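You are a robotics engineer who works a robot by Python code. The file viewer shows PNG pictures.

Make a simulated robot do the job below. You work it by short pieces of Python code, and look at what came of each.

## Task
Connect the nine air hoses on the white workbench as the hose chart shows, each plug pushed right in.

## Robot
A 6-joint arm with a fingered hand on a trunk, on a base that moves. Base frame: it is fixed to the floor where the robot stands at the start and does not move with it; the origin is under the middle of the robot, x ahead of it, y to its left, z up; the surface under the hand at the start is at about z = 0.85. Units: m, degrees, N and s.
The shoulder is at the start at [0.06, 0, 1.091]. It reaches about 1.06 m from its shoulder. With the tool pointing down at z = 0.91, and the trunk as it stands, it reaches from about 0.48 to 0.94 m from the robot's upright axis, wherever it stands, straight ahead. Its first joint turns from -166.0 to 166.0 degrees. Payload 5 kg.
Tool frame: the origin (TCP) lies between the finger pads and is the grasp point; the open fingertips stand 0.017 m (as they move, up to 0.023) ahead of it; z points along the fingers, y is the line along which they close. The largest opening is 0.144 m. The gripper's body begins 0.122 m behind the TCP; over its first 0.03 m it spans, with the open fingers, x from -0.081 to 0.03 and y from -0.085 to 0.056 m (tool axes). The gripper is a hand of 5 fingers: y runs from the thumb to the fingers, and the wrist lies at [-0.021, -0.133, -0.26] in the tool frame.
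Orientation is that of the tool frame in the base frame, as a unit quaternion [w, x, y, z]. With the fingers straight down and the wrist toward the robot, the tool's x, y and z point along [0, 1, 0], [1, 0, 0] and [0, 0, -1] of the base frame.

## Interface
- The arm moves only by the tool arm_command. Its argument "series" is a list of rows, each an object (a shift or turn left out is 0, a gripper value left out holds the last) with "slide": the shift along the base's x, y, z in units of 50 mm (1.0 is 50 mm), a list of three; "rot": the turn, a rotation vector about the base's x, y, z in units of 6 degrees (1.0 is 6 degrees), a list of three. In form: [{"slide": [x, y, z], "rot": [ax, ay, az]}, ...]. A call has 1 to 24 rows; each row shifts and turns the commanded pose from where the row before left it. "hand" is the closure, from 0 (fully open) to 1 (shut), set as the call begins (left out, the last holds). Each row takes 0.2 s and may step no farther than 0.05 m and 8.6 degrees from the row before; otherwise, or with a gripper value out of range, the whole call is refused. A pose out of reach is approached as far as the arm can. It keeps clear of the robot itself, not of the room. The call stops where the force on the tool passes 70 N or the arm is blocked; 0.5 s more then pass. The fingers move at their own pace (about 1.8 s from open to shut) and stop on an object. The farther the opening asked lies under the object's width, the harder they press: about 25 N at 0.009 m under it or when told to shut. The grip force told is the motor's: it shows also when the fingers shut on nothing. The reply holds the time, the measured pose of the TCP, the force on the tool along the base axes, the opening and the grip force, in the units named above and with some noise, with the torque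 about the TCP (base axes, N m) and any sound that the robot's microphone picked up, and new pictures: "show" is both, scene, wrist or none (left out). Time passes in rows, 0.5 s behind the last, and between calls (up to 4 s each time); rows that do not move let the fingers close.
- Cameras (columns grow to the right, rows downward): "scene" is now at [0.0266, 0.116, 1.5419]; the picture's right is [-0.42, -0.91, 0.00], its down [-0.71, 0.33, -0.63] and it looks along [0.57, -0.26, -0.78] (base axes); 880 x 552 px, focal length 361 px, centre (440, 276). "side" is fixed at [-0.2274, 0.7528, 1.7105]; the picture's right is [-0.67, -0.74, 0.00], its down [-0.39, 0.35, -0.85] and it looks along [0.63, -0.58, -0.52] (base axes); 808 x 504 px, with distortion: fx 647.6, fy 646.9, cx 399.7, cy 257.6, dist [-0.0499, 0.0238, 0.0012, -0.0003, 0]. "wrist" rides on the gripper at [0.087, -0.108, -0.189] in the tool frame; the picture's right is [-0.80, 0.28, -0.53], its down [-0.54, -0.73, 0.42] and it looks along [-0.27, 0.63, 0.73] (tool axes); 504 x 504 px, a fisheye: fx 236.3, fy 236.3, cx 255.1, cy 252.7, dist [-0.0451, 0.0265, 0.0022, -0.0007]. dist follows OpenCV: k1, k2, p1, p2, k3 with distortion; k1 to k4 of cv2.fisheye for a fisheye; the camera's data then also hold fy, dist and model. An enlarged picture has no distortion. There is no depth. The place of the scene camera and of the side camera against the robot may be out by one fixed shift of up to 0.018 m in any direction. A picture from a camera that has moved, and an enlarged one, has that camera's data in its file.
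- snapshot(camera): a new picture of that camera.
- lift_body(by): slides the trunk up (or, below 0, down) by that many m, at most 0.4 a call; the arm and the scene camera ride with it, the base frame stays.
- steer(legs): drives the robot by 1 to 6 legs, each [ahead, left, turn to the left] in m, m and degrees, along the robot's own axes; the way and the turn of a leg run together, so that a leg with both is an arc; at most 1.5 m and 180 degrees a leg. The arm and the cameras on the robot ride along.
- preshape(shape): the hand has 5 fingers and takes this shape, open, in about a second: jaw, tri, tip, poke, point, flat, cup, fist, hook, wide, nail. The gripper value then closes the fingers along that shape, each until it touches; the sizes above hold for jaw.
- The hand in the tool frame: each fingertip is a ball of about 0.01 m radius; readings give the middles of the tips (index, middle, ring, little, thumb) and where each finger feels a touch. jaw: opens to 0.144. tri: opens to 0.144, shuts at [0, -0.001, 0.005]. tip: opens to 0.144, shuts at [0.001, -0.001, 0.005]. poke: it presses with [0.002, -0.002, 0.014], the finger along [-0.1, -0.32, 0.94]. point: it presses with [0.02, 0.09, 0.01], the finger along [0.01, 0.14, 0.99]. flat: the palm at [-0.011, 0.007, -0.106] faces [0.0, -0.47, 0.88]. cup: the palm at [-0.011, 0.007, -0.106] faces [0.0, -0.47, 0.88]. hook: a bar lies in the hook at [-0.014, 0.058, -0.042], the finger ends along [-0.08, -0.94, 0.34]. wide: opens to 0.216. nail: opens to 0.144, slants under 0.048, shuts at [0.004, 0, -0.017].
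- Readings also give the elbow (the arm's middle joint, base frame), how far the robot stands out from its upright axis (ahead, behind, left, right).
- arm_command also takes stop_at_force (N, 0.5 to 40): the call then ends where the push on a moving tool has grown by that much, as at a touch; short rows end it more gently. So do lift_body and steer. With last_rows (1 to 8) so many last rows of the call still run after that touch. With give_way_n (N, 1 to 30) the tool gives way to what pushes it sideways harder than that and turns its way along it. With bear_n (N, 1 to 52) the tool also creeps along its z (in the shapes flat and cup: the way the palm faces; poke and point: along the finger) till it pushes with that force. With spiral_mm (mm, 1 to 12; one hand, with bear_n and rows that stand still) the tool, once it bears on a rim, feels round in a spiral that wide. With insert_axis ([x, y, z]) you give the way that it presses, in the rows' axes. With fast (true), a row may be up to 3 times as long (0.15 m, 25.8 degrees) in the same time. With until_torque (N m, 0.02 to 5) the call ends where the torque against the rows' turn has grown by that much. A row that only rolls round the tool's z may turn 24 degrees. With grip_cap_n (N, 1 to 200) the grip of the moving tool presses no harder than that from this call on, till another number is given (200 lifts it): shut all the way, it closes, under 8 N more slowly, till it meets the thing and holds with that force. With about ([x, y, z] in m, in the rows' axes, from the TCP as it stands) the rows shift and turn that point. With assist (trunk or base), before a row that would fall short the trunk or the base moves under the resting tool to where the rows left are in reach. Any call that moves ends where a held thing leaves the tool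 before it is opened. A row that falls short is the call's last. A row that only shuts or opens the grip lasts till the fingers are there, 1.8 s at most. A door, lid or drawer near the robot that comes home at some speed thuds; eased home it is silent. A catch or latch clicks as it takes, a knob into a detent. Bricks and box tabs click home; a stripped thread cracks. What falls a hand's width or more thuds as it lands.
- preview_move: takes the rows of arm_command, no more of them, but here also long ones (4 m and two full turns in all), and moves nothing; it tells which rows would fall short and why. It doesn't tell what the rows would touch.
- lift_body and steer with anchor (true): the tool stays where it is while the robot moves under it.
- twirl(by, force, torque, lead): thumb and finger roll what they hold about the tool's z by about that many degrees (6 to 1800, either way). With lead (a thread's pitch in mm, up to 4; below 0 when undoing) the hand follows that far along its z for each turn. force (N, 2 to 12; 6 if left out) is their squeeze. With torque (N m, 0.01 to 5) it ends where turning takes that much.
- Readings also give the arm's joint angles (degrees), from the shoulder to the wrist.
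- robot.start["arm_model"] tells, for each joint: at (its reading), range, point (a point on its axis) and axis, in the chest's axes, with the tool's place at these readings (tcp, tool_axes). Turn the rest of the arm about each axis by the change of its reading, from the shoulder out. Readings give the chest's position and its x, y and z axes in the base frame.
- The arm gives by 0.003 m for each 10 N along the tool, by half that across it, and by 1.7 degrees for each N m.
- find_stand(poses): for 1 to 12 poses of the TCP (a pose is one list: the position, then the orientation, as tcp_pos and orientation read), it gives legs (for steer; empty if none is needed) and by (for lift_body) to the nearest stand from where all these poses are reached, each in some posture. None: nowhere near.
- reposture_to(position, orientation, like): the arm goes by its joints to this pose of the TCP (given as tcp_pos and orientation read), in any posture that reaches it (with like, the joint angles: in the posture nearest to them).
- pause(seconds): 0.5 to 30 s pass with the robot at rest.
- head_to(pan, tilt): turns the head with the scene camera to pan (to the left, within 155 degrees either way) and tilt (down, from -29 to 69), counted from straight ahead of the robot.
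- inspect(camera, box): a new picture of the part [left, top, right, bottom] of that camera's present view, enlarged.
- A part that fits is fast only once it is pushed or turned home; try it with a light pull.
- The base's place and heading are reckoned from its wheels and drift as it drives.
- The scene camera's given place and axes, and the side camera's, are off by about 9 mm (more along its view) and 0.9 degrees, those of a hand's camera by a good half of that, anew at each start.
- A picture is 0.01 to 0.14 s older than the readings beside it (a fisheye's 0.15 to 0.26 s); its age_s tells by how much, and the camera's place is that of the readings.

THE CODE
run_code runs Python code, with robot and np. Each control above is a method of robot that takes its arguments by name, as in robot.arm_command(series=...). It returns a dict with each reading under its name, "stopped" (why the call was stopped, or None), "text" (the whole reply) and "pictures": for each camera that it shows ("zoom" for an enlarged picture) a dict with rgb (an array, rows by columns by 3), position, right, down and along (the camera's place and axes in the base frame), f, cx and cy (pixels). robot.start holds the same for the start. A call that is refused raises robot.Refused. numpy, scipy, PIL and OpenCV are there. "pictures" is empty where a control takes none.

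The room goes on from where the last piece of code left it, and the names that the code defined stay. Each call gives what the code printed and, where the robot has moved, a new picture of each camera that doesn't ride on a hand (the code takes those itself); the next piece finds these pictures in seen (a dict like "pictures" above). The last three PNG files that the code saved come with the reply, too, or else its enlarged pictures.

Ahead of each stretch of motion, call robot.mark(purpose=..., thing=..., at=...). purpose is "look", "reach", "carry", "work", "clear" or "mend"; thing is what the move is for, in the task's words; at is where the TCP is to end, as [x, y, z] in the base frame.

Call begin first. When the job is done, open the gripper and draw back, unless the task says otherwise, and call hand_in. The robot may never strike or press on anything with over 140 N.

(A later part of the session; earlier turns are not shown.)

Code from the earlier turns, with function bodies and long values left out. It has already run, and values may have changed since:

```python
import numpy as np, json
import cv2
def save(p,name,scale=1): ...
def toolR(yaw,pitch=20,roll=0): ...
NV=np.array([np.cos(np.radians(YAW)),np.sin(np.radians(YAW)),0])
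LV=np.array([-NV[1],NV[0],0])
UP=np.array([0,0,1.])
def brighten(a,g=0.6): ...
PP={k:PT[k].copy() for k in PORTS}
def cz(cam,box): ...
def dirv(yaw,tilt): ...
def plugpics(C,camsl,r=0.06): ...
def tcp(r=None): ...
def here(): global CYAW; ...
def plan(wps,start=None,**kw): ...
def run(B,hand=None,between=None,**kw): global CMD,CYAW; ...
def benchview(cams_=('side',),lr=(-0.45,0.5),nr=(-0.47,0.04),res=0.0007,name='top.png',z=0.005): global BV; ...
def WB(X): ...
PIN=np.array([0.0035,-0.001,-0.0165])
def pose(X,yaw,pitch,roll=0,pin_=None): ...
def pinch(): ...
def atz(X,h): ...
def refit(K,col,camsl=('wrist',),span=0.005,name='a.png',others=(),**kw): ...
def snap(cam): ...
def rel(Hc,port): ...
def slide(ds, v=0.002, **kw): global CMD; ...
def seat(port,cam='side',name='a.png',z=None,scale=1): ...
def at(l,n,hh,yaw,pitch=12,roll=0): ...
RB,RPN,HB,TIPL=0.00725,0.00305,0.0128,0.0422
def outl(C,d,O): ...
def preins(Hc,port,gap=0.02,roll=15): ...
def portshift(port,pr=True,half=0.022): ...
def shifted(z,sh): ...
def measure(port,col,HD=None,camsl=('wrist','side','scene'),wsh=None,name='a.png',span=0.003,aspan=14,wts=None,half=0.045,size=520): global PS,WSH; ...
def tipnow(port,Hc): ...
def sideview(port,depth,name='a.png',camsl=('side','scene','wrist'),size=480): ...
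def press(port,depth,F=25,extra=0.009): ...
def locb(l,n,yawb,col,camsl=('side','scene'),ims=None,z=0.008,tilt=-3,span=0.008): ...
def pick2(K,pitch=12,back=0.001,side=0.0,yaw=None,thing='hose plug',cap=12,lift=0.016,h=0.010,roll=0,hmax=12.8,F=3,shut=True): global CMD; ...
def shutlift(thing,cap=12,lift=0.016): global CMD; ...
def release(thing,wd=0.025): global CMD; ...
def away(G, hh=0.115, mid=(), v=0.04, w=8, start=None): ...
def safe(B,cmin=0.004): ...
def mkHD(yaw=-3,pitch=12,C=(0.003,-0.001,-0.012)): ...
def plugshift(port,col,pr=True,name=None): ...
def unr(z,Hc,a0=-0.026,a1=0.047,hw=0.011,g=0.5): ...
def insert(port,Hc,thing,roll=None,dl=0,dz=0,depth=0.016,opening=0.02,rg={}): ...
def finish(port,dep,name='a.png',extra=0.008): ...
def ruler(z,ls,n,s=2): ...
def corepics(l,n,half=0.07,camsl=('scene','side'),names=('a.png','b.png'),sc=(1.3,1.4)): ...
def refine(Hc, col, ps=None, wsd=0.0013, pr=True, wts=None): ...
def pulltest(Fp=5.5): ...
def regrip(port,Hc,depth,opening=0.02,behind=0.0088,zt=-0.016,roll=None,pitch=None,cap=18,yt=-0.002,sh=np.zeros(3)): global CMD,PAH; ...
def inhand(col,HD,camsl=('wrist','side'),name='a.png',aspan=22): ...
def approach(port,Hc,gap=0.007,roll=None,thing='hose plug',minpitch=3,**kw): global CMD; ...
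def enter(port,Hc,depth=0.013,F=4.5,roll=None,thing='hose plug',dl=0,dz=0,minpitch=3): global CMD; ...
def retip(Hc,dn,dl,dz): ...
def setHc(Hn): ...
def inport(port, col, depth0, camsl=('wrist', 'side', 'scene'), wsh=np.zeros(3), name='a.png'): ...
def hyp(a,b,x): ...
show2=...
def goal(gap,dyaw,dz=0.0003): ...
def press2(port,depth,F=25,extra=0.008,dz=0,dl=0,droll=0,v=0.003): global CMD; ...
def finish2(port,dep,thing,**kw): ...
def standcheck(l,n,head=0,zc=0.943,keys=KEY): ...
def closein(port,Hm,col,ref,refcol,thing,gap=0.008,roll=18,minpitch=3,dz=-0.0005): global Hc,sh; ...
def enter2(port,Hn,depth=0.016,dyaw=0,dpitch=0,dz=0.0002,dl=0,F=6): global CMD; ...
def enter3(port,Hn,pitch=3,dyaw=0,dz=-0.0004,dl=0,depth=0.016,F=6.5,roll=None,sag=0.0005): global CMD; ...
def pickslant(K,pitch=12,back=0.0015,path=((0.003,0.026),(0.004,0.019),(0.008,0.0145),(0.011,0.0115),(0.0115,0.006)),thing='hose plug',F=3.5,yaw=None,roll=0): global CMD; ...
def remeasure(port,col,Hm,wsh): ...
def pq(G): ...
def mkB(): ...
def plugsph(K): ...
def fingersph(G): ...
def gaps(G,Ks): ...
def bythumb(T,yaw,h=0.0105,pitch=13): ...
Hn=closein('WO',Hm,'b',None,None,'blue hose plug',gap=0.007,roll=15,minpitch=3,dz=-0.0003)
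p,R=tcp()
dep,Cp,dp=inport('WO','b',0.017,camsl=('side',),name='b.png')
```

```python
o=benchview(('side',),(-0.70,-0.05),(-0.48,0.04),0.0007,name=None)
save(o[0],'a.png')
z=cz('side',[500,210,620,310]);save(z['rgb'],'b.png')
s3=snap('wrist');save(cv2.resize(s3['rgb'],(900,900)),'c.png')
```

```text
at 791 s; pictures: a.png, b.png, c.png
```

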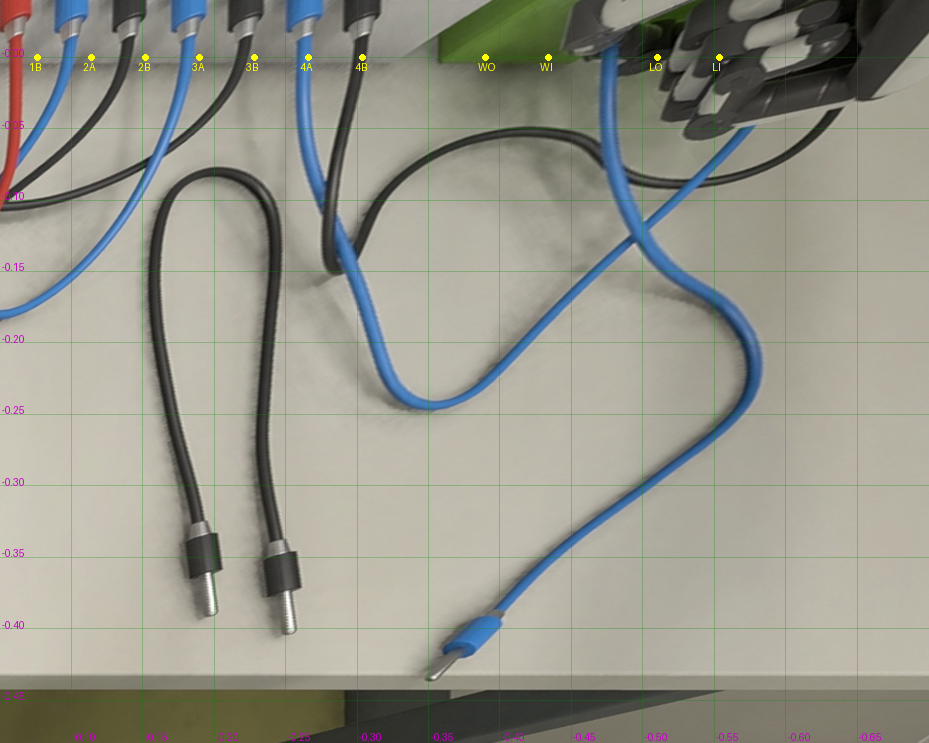

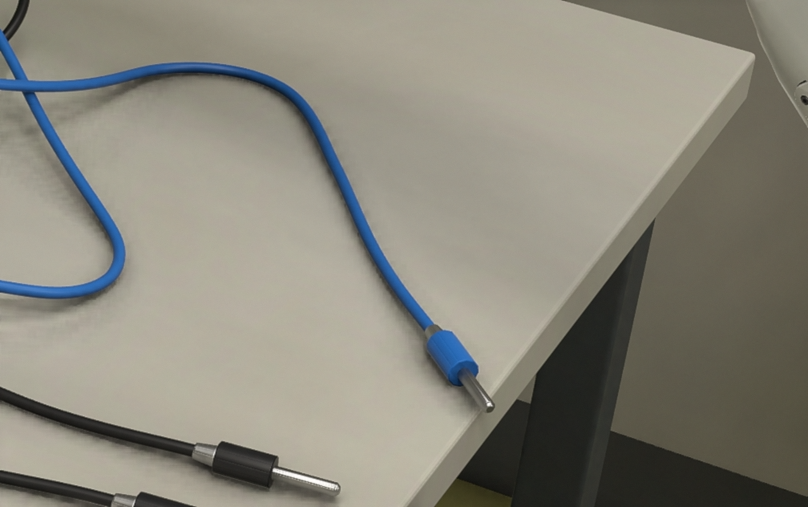

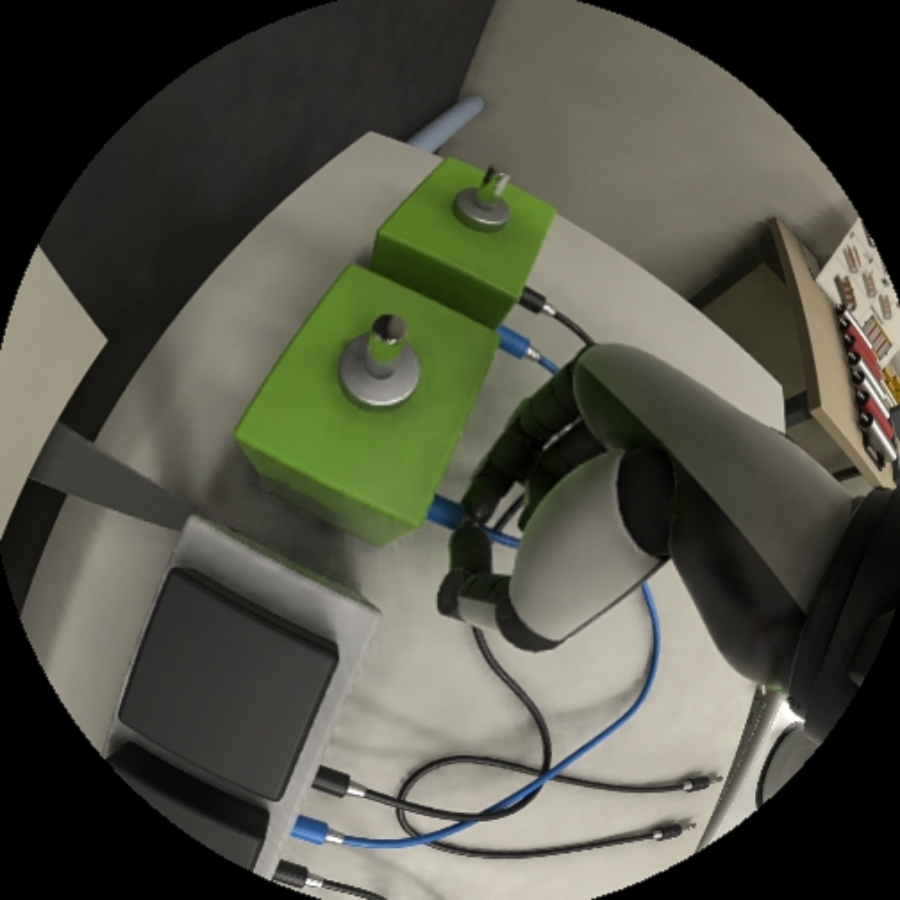

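```python
ims=[]
K1=locb(-0.381,-0.403,134,'b',camsl=('side',),ims=ims,z=0.0072,tilt=-1)
save(np.hstack(ims),'a.png',2)
C,yw,tl=K1
G=pose(atz(C,0.042),yw,13,0)
m=here()
B=away(G,hh=0.115,mid=[at(-0.39,-0.17,0.13,50,12,8),at(-0.385,-0.30,0.11,105,13,3)],v=0.04,w=8)
print(safe(B))
```

```text
loc [ 0.4162 -0.3963  0.8583] yaw 148.1 tilt -0.3 score 0.65 bench [-0.3769 -0.407   0.0072]
rows 20 end q [  31.    2.    0.  118.   12.   91. -126.] err 0.0000 margins [133.  78.  29. 119.  71.  46.] j6min 47 maxstep 16.0 wrist n max -0.104
  clearance to boxes [('thenar', 23), ('thTip', 24), ('thIP', 24)] to bench [('thIP', 32), ('thTip', 32)]
PREVIEW: every row is in reach
True
at 791 s; pictures: scene, side, a.png
```

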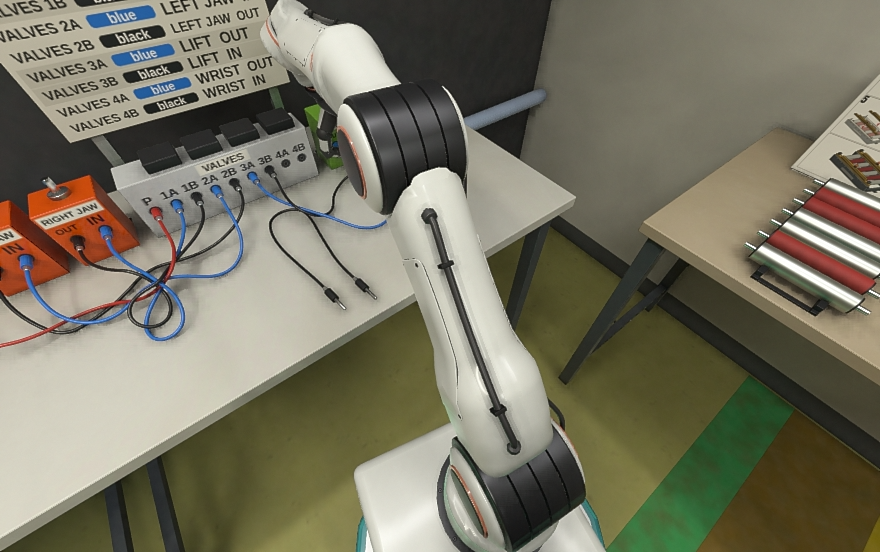

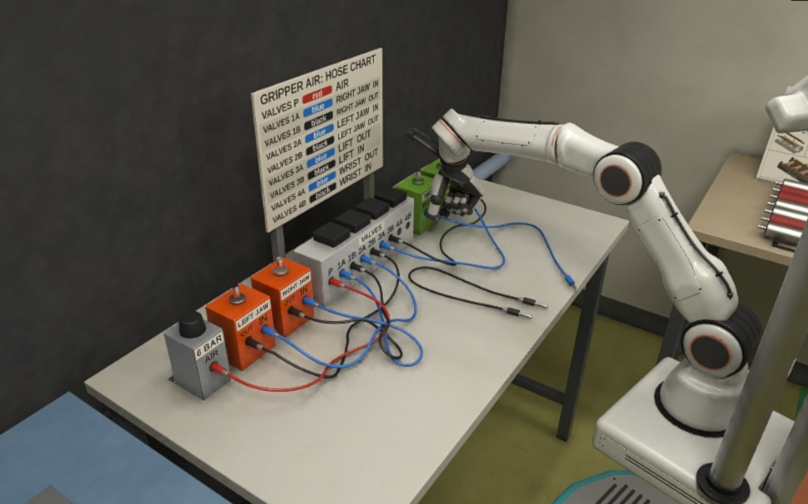

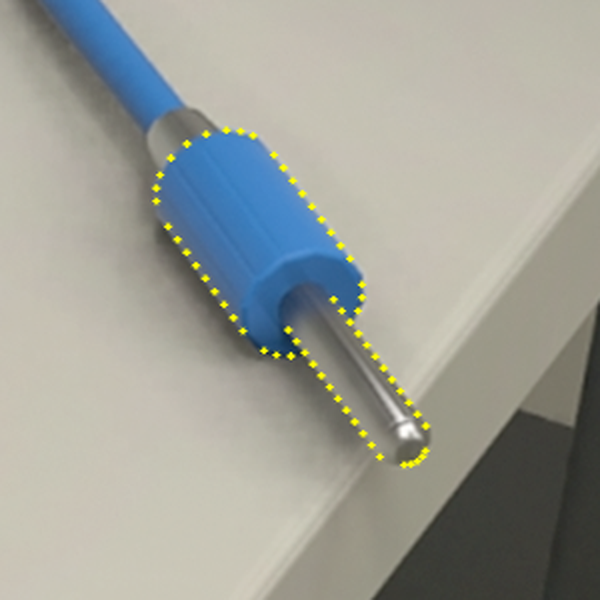

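```python
release('blue hose plug in WRIST OUT',0.025)
robot.mark(purpose='reach',thing='blue hose plug for 4A',at=G[:3].tolist())
B=away(G,hh=0.115,mid=[at(-0.39,-0.17,0.13,50,12,8),at(-0.385,-0.30,0.11,105,13,3)],v=0.04,w=8)
r=run(B)
seat('WO',name='b.png',scale=0.6)
K2=refit(K1,'b',camsl=('wrist',))
```

```text
t 794.3 p [0.7801, -0.3174, 0.8932] F [0.0, -0.6, -0.6] T [0.0, -0.01, -0.03] w 0.0265 g 0.0 q [-4.2, 37.2, 0.0, 62.1, -44.0, 82.8, 68.9] stop None {}
  tips [0.0029, 0.0235, -0.0157] [0.0031, -0.0237, -0.0177] []
t 798.8 p [0.4131, -0.3977, 0.8752] F [0.2, 0.3, 0.7] T [-0.03, 0.01, -0.02] w 0.0265 g 0.1 q [31.5, 1.7, 0.0, 118.1, 11.8, 90.6, -126.2] stop None {}
  err mm [-3.4 -2.4 -1. ] deg [-0.34  0.05 -0.05]
refit [ 0.4153 -0.3972  0.8583] 147.0 -2.5 score 0.51 moved mm [-1.  -0.9  0. ] bench [-0.3776 -0.4081  0.0072]
at 799 s; pictures: scene, side, b.png, a.png
```

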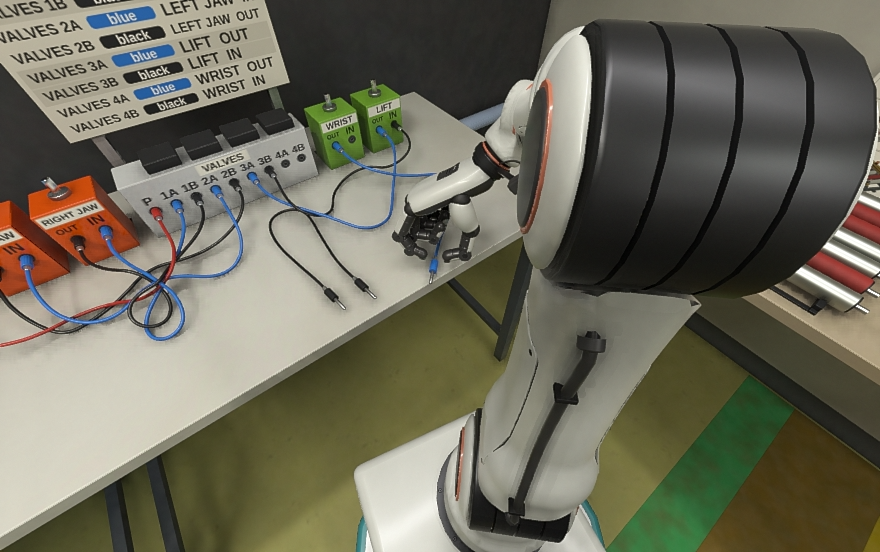

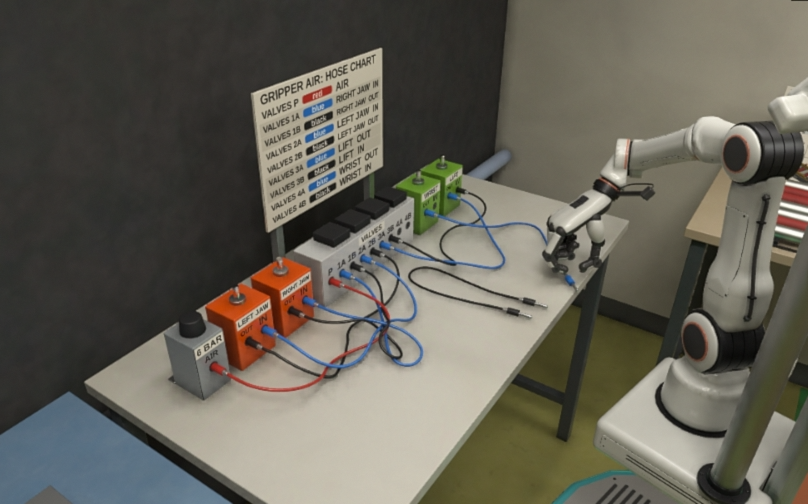

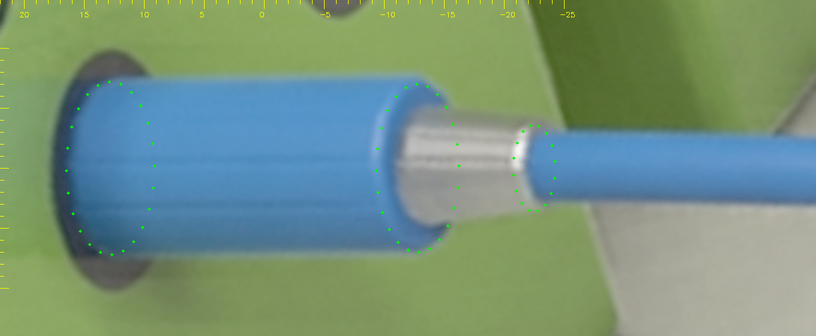

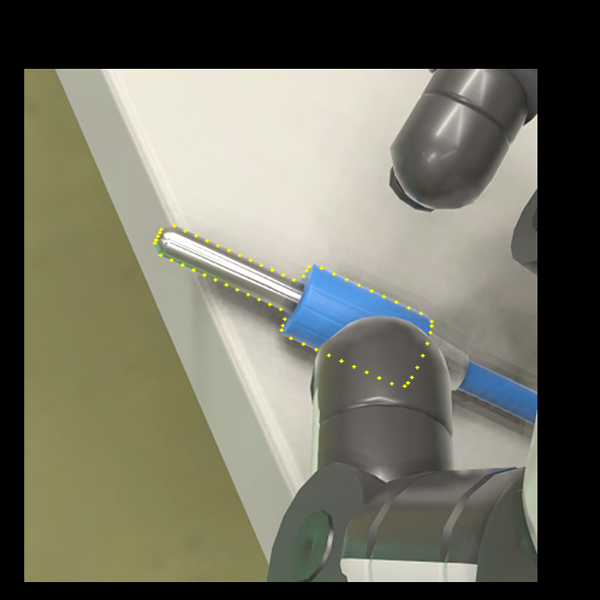

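```python
ok=pick2(K2,pitch=13,back=0.002,side=-0.001,thing='blue hose plug for 4A',shut=False)
print(ok)
ps=plugpics(pinch()+0.005*dirv(K2[1],0),('side','scene'),0.04)
save(np.hstack([cv2.resize(brighten(q['rgb'],0.75),(int(q['rgb'].shape[1]*400/q['rgb'].shape[0]),400)) for q in ps]),'b.png')
```

```text
t 801.5 p [0.4174, -0.3944, 0.844] F [0.6, 0.2, 0.5] T [-0.02, 0.01, 0.03] w 0.0268 g 0.0 q [30.8, 4.3, 0.0, 120.0, 14.9, 85.3, -126.1] stop stopped in row 10: the force on the tool changed by as much as was asked; the commanded pose now lies on the row's line, as far along as the tool got {}
  tip heights [9.7, 10.9] pinch off [-0.3  2. ]
True
at 802 s; pictures: scene, side, a.png, b.png
```

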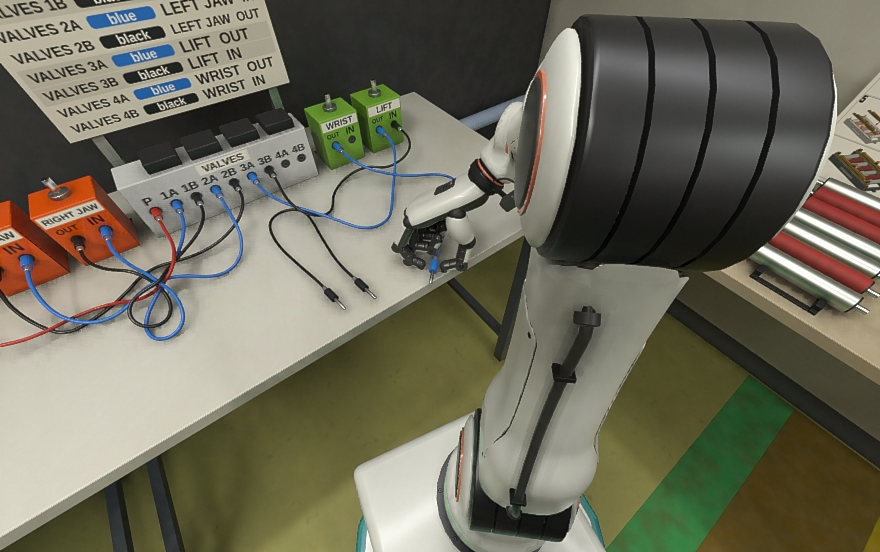

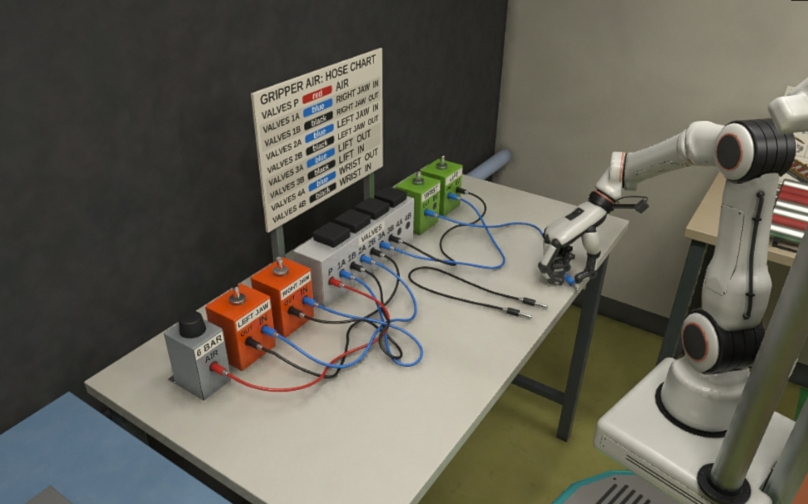

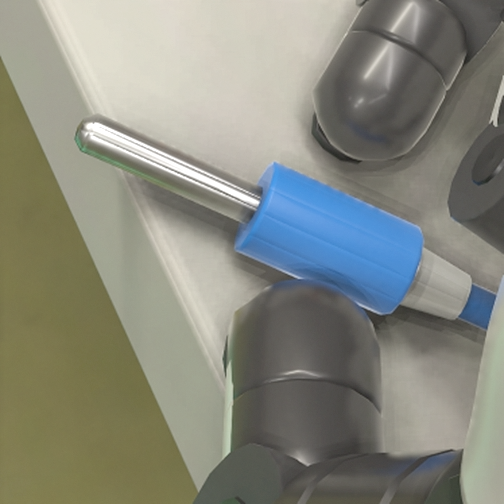

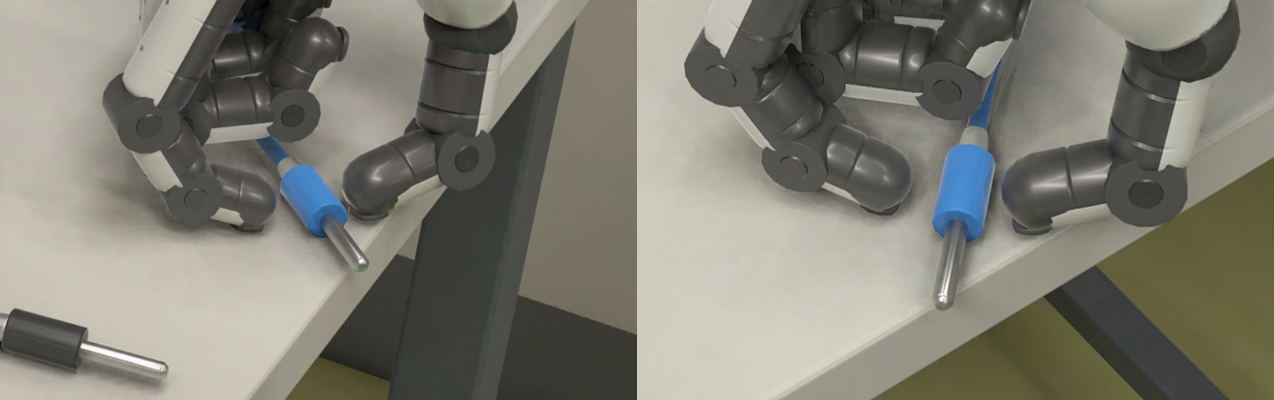

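```python
ok=shutlift('blue hose plug for 4A',cap=14,lift=0.018)
HD=mkHD(-1,11,C=(0.0042,-0.0018,-0.0122))
Hc=inhand('b',HD,camsl=('wrist','side','scene'))
G=preins(HD,'4A',gap=0.02,roll=19);print(G, WB(G[:3]+toolR(*G[3:])@PIN))
W=[at(-0.355,-0.385,0.062,136,12,2),at(-0.30,-0.31,0.105,98,12,7),at(-0.268,-0.21,0.115,52,12,13),at(-0.265,-0.125,0.098,22,11,17),G+np.r_[-0.012*NV+0.012*UP,2,0,0],G]
B=plan(W,v=0.035,w=8)
print(safe(B))
```

```text
t 803.9 p [0.4177, -0.3957, 0.8436] F [-0.4, 0.0, 3.7] T [-0.04, 0.02, 0.01] w 0.01 g 4.8 q [30.9, 4.4, 0.0, 120.1, 15.0, 85.2, -126.2] stop None {'touch': [[0.0039, 0.0057, -0.0152], None, None, None, [0.0005, -0.009, -0.0133]]}
  tips [0.0046, 0.0128, -0.0159] [0.0029, -0.0176, -0.0181] ['touch: [[0.0039, 0.0057, -0.0152], -, -, -, [0.0005, -0.009, -0.0133]]']
t 805.8 p [0.4176, -0.3937, 0.8598] F [-0.1, -0.1, -0.4] T [0.01, -0.01, 0.0] w 0.0084 g 14.2 q [30.8, 3.2, 0.0, 118.9, 13.6, 87.5, -125.4] stop None {'touch': [[0.0047, 0.0063, -0.0154], None, None, None, [0.003, -0.0094, -0.0153]]}
  >> ['touch: [[0.0047, 0.0063, -0.0154], -, -, -, [0.003, -0.0094, -0.0153]]']
  err mm [-0.1  2.  -1.8] deg [0.   0.11 0.03]
fit3 C [ 0.0032 -0.0018 -0.0135] yaw -3.2 pitch 13.0 scores [0.92, 0.72, 0.76] alt []
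[ 0.7231 -0.2056  0.8964 12.476  10.6557 18.997 ] [-0.2679 -0.0637  0.0616]
rows 19 end q [-14.  30.   0.  72. -44.  83.  79.] err 0.0000 margins [133.  71.  25. 120.  76.  47.] j6min 51 maxstep 17.0 wrist n max -0.132
  clearance to boxes [('thenar', 51), ('thTip', 53), ('thIP', 53)] to bench [('thIP', 16), ('thTip', 17)]
PREVIEW: every row is in reach
True
at 806 s; pictures: scene, side, a.png
```

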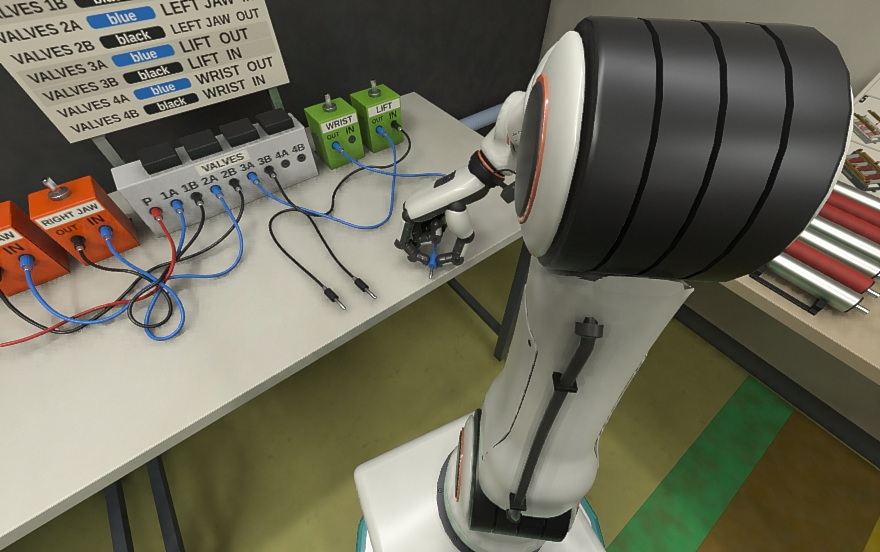

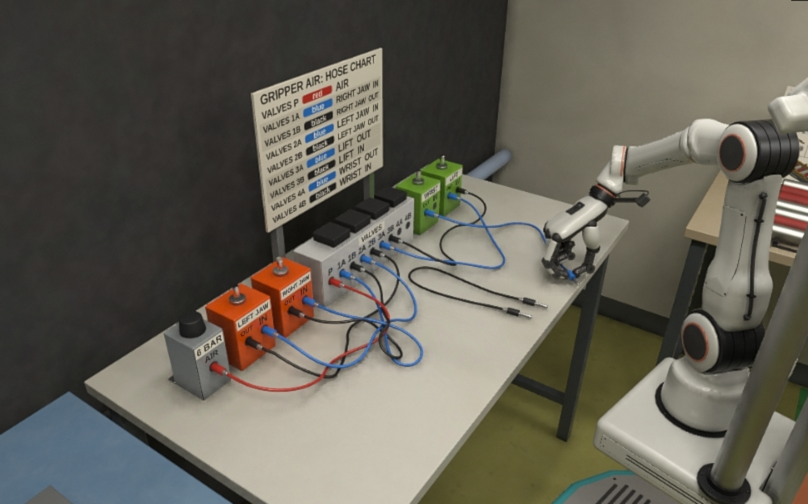

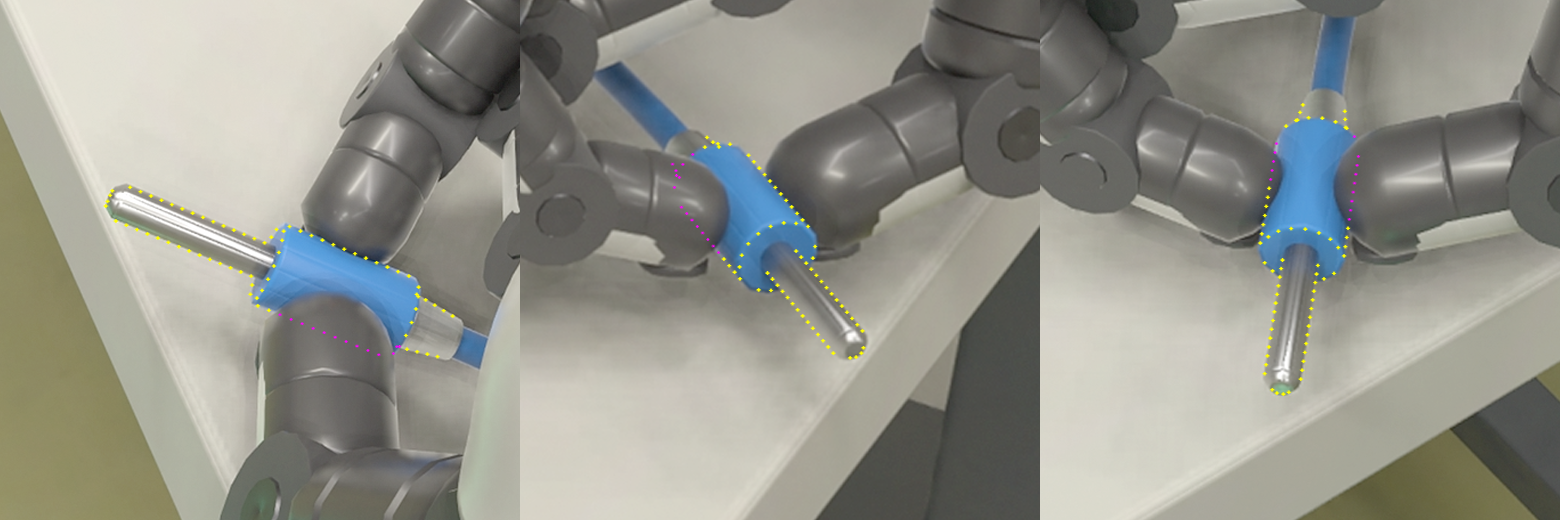

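```python
HD=mkHD(-3,13,C=(0.0033,-0.0018,-0.0130))
G=preins(HD,'4A',gap=0.016,roll=19)
W=[at(-0.355,-0.385,0.062,136,12,2),at(-0.30,-0.31,0.105,98,12,7),at(-0.268,-0.21,0.115,52,12,13),at(-0.265,-0.125,0.098,22,12,17),G+np.r_[-0.012*NV+0.012*UP,2,0,0],G]
B=plan(W,v=0.035,w=8)
if safe(B):
    robot.mark(purpose='carry',thing='blue hose plug to 4A',at=G[:3].tolist())
    r=run(B,grip_cap_n=16)
    sh=plugshift('3B','k')[0];print(sh)
    Hc=measure('4A','b',HD,wsh=sh)
    Hm=refine(Hc,'b');Hm['e']=rel(Hm,'4A');show2(Hm)
```

```text
rows 20 end q [-14.  31.   0.  72. -44.  83.  82.] err 0.0000 margins [133.  71.  25. 120.  76.  47.] j6min 51 maxstep 16.0 wrist n max -0.130
  clearance to boxes [('thIP', 47), ('thTip', 47), ('thenar', 47)] to bench [('thIP', 16), ('thTip', 17)]
PREVIEW: every row is in reach
t 810.7 p [0.7312, -0.2051, 0.8961] F [0.0, -0.9, 0.4] T [0.03, -0.02, 0.0] w 0.0071 g 16.0 q [-14.2, 31.2, 0.0, 71.0, -44.5, 83.9, 81.3] stop None {'touch': [[0.0037, 0.0054, -0.015], None, None, None, [0.0031, -0.0085, -0.0146]]}
  >> ['touch: [[0.0037, 0.0054, -0.015], -, -, -, [0.0031, -0.0085, -0.0146]]']
  err mm [ 2.9 -1.   0.3] deg [-0.14 -0.45 -0.02]
plugshift 3B n 0.7 s 0.1 score 0.72 n,l,z [ 0.7  0.1 -0. ]
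[ 0.0006  0.0002 -0.    ]
   side port off l 0.1 z -0.1 (0.99)
fit3 C [ 0.0018 -0.0012 -0.012 ] yaw -3.7 pitch 11.8 scores [0.6, 0.2, 0.4] alt [(0.109, [-0.4, -1.7, -4.7]), (0.156, [-0.6, -2.0, -5.9])]
  tip n,l,z [-14.6  -1.5  -0.4] axis yaw 0.2 tilt 1.0
refine C [ 0.0018 -0.0007 -0.0119] yaw -4.8 pitch 11.0 wrist shift n,l,z [-0.9  0.7  0.5] scores [0.47, 0.24, 0.43]
  tip n,l,z [-15.6  -0.7   0.5] axis yaw 1.0 tilt 2.0
at 811 s; pictures: scene, side, a.png
```

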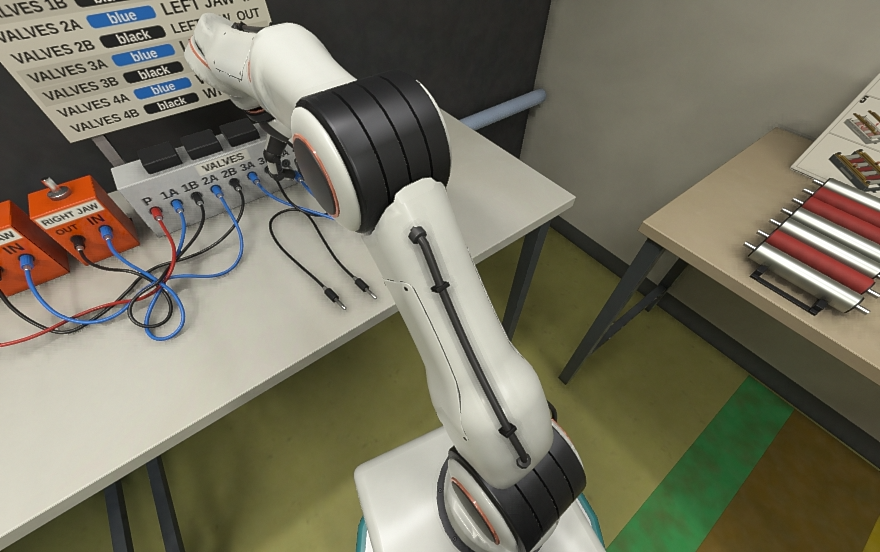

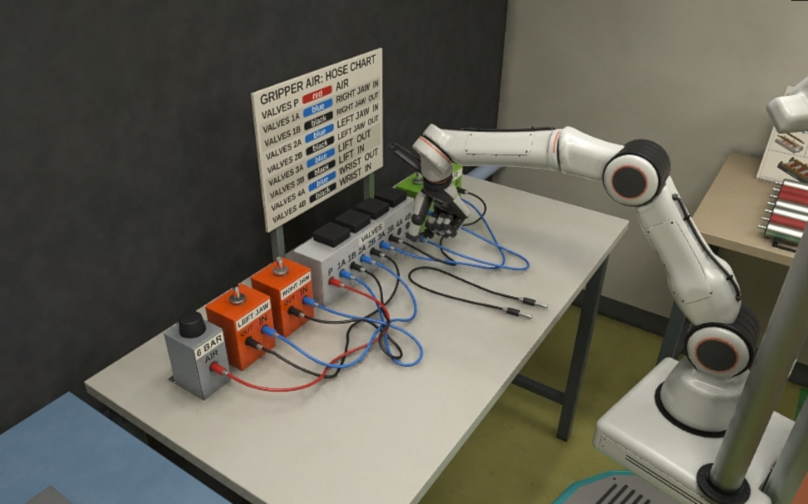

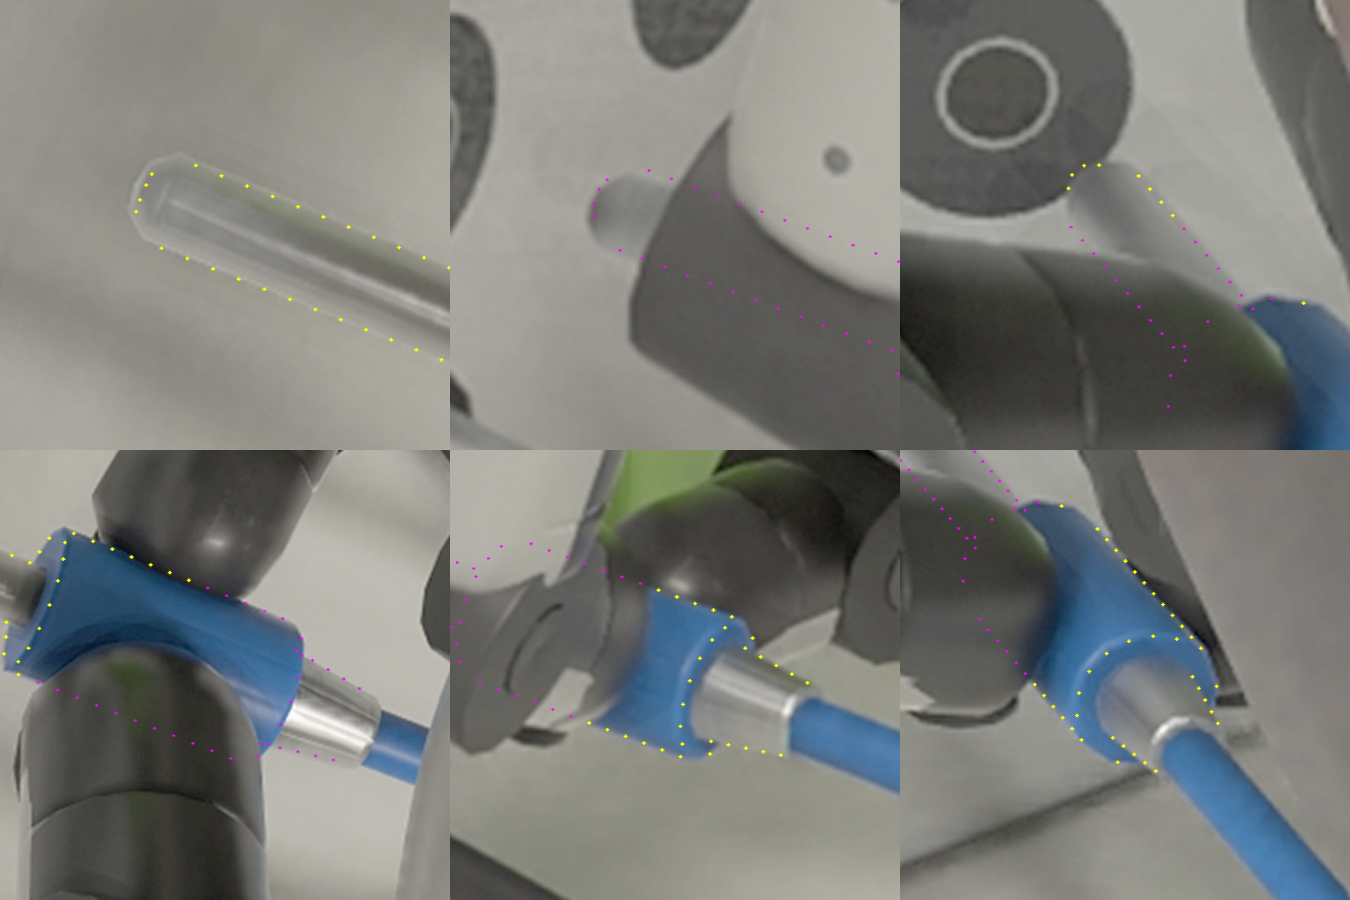

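```python
m=here();print(m)
robot.mark(purpose='work',thing='blue hose plug into 4A',at=(m[:3]+0.031*NV).tolist())
Hn=Hm
e=enter3('4A',Hn,pitch=m[4]-1.7,dyaw=-0.6,dz=0.0001,dl=0.0002,sag=0.0005,depth=0.016)
```

```text
[ 0.7312 -0.2051  0.8961 10.2253 11.5195 18.954 ]
  clearance to boxes [('thIP', 12), ('thTip', 12), ('thenar', 14)] to bench [('ixDIP', 43), ('ixTip', 45)]
t 813.6 p [0.7564, -0.197, 0.8964] F [-1.9, -1.7, 0.7] T [0.03, -0.03, 0.0] w 0.0071 g 16.2 q [-14.2, 37.6, 0.0, 60.7, -45.9, 90.1, 77.0] stop stopped in row 11: the force on the tool changed by as much as was asked; the commanded pose now lies on the row's line, as far along as the tool got {'touch': [[0.0037, 0.0053, -0.0151], None, None, None, [0.0032, -0.0078, -0.015]]}
  >> ['touch: [[0.0037, 0.0053, -0.0151], -, -, -, [0.0032, -0.0078, -0.015]]']
  depth, centre l,z [11.1  0.4 -0.7] F n,l,z [-2.2 -1.2  0.7]
at 814 s; pictures: scene, side, a.png
```

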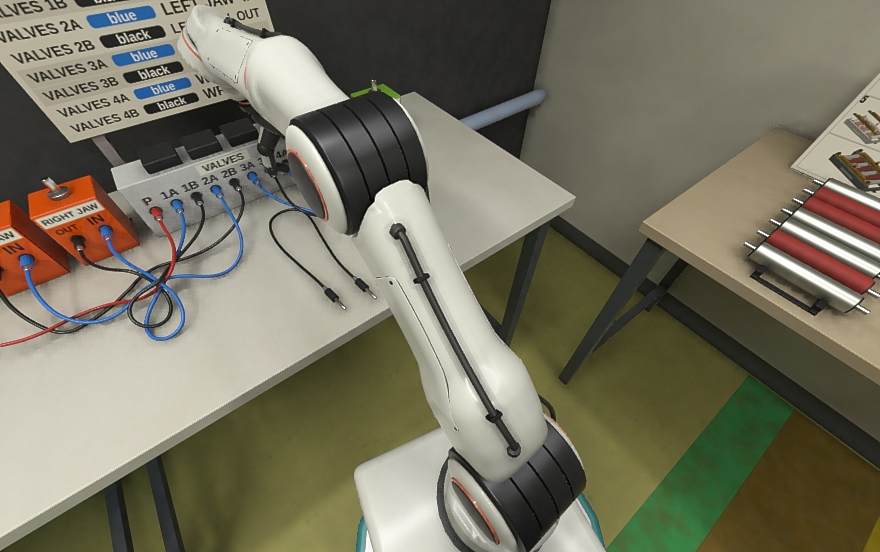

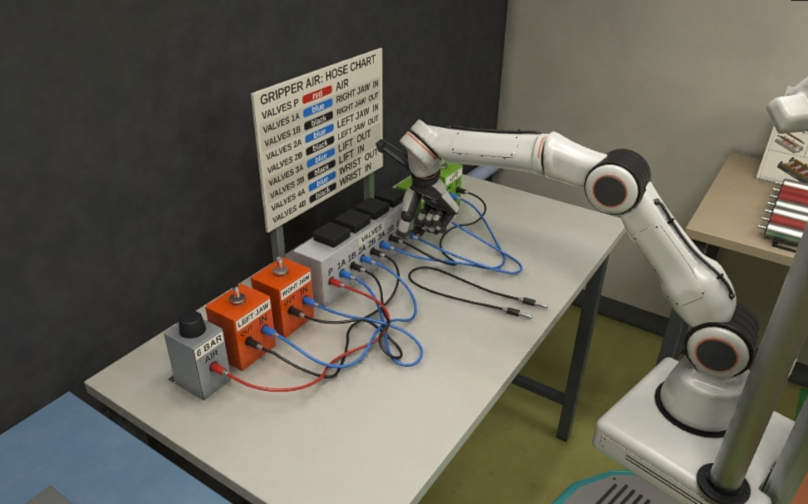

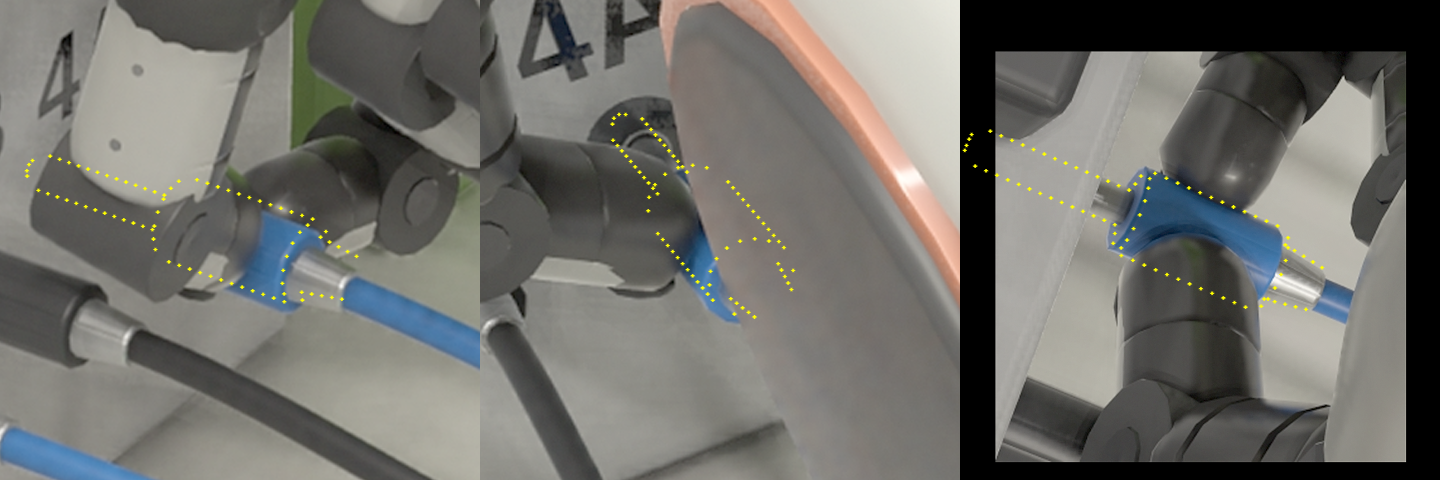

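```python
r=slide([(0,-0.0004,0.0017),(0.005,0,0)],v=0.002,stop_at_force=6)
p,R=tcp();e=(np.array([NV,LV,UP])@(p+R@Hn['C']+Hn.get('dl',0)-PP['4A'])*1000+[TIPL*1000,0,0]);print(e.round(1))
sideview('4A',e[0]/1000,name='a.png',camsl=('side','wrist'))
```

```text
t 814.8 p [0.7597, -0.1948, 0.8967] F [-3.4, -2.1, -0.7] T [0.03, -0.01, -0.06] w 0.0071 g 16.4 q [-14.3, 38.4, 0.0, 59.1, -46.3, 91.0, 76.5] stop None {'touch': [[0.0034, 0.0064, -0.0143], None, None, None, [0.0024, -0.0082, -0.0145]]}
  >> ['touch: [[0.0034, 0.0064, -0.0143], -, -, -, [0.0024, -0.0082, -0.0145]]']
  err mm [-1.7  1.4 -1.4] deg [0. 0. 0.]
  moved n,l,z [3.7 1.4 0.3] F n,l,z [-3.8 -1.2 -0.7]
[14.8  1.8 -0.4]
at 815 s; pictures: scene, side, a.png
```

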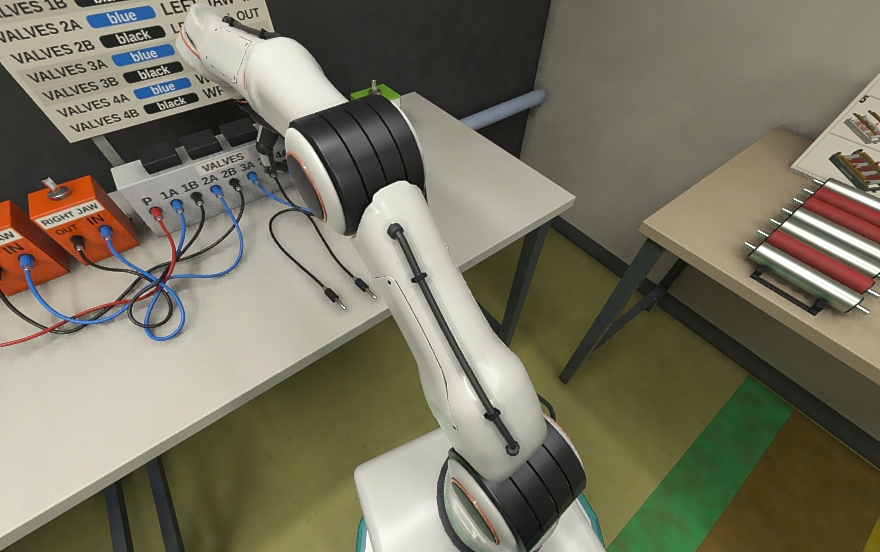

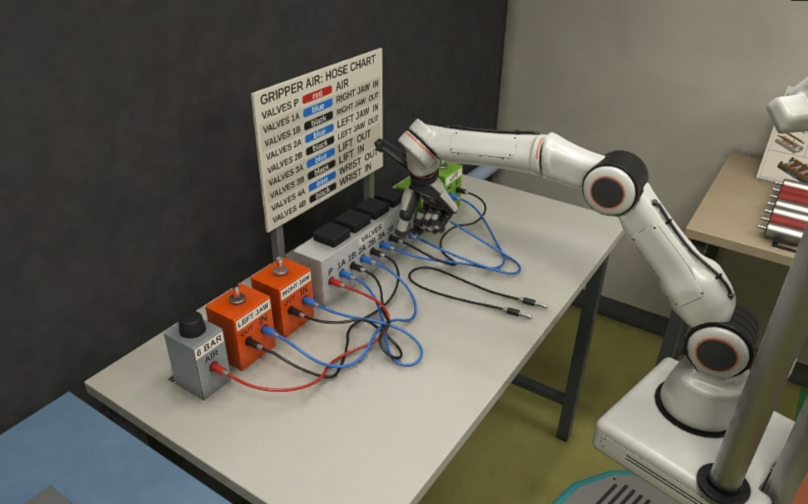

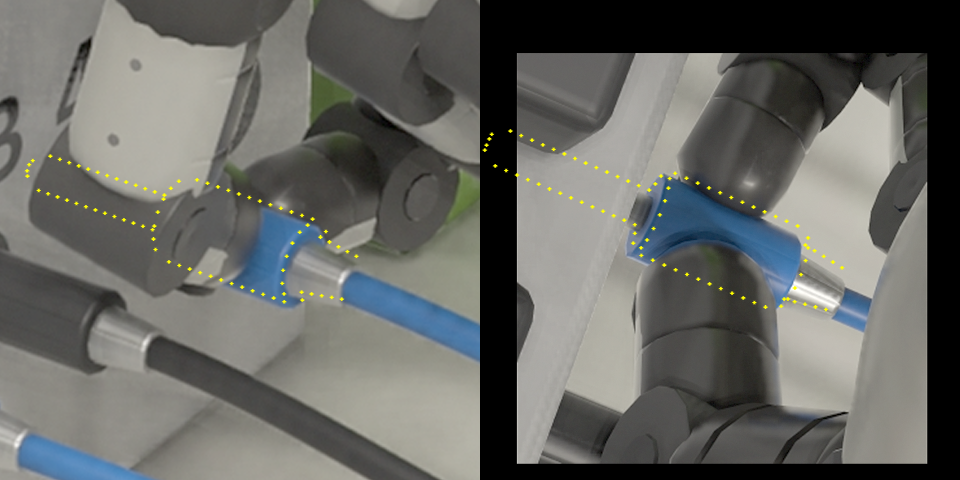

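```python
r=regrip('4A',Hn,0.0152,behind=0.0096,zt=-0.016,cap=15,pitch=12,roll=19)
dep,Cp,dp=inport('4A','b',0.015,camsl=('wrist','side','scene'),wsh=sh,name='b.png')
sideview('4A',dep,name='a.png',camsl=('side','wrist'))
```

```text
t 818.7 p [0.7364, -0.2033, 0.8938] F [0.7, -0.4, -0.2] T [0.01, 0.02, 0.01] w 0.0211 g 0.1 q [-14.2, 32.0, 0.0, 70.0, -43.9, 83.0, 79.7] stop None {}
  err mm [-0.1 -2.   1. ] deg [-0.18 -0.34 -0.11]
t 820.4 p [0.7363, -0.2033, 0.8937] F [-0.4, -0.1, 0.3] T [-0.02, -0.04, 0.01] w 0.0012 g 15.1 q [-14.2, 32.0, 0.0, 70.0, -43.9, 83.0, 79.7] stop None {'touch': [[0.0049, 0.0032, -0.0163], None, None, None, [0.004, -0.0057, -0.0171]]}
  tips [0.0053, 0.0104, -0.0152] [0.0036, -0.0146, -0.0184] ['touch: [[0.0049, 0.0032, -0.0163], -, -, -, [0.004, -0.0057, -0.0171]]']
  port axis in tool [ 0.0043 -0.0035 -0.0145]
inport depth 13.9 yaw 4.0 tilt -0.0 centre off l,z [-2.2  0. ] [np.float64(0.52), np.float64(0.49), np.float64(0.49), np.float64(0.49)]
at 820 s; pictures: scene, side, b.png, a.png
```

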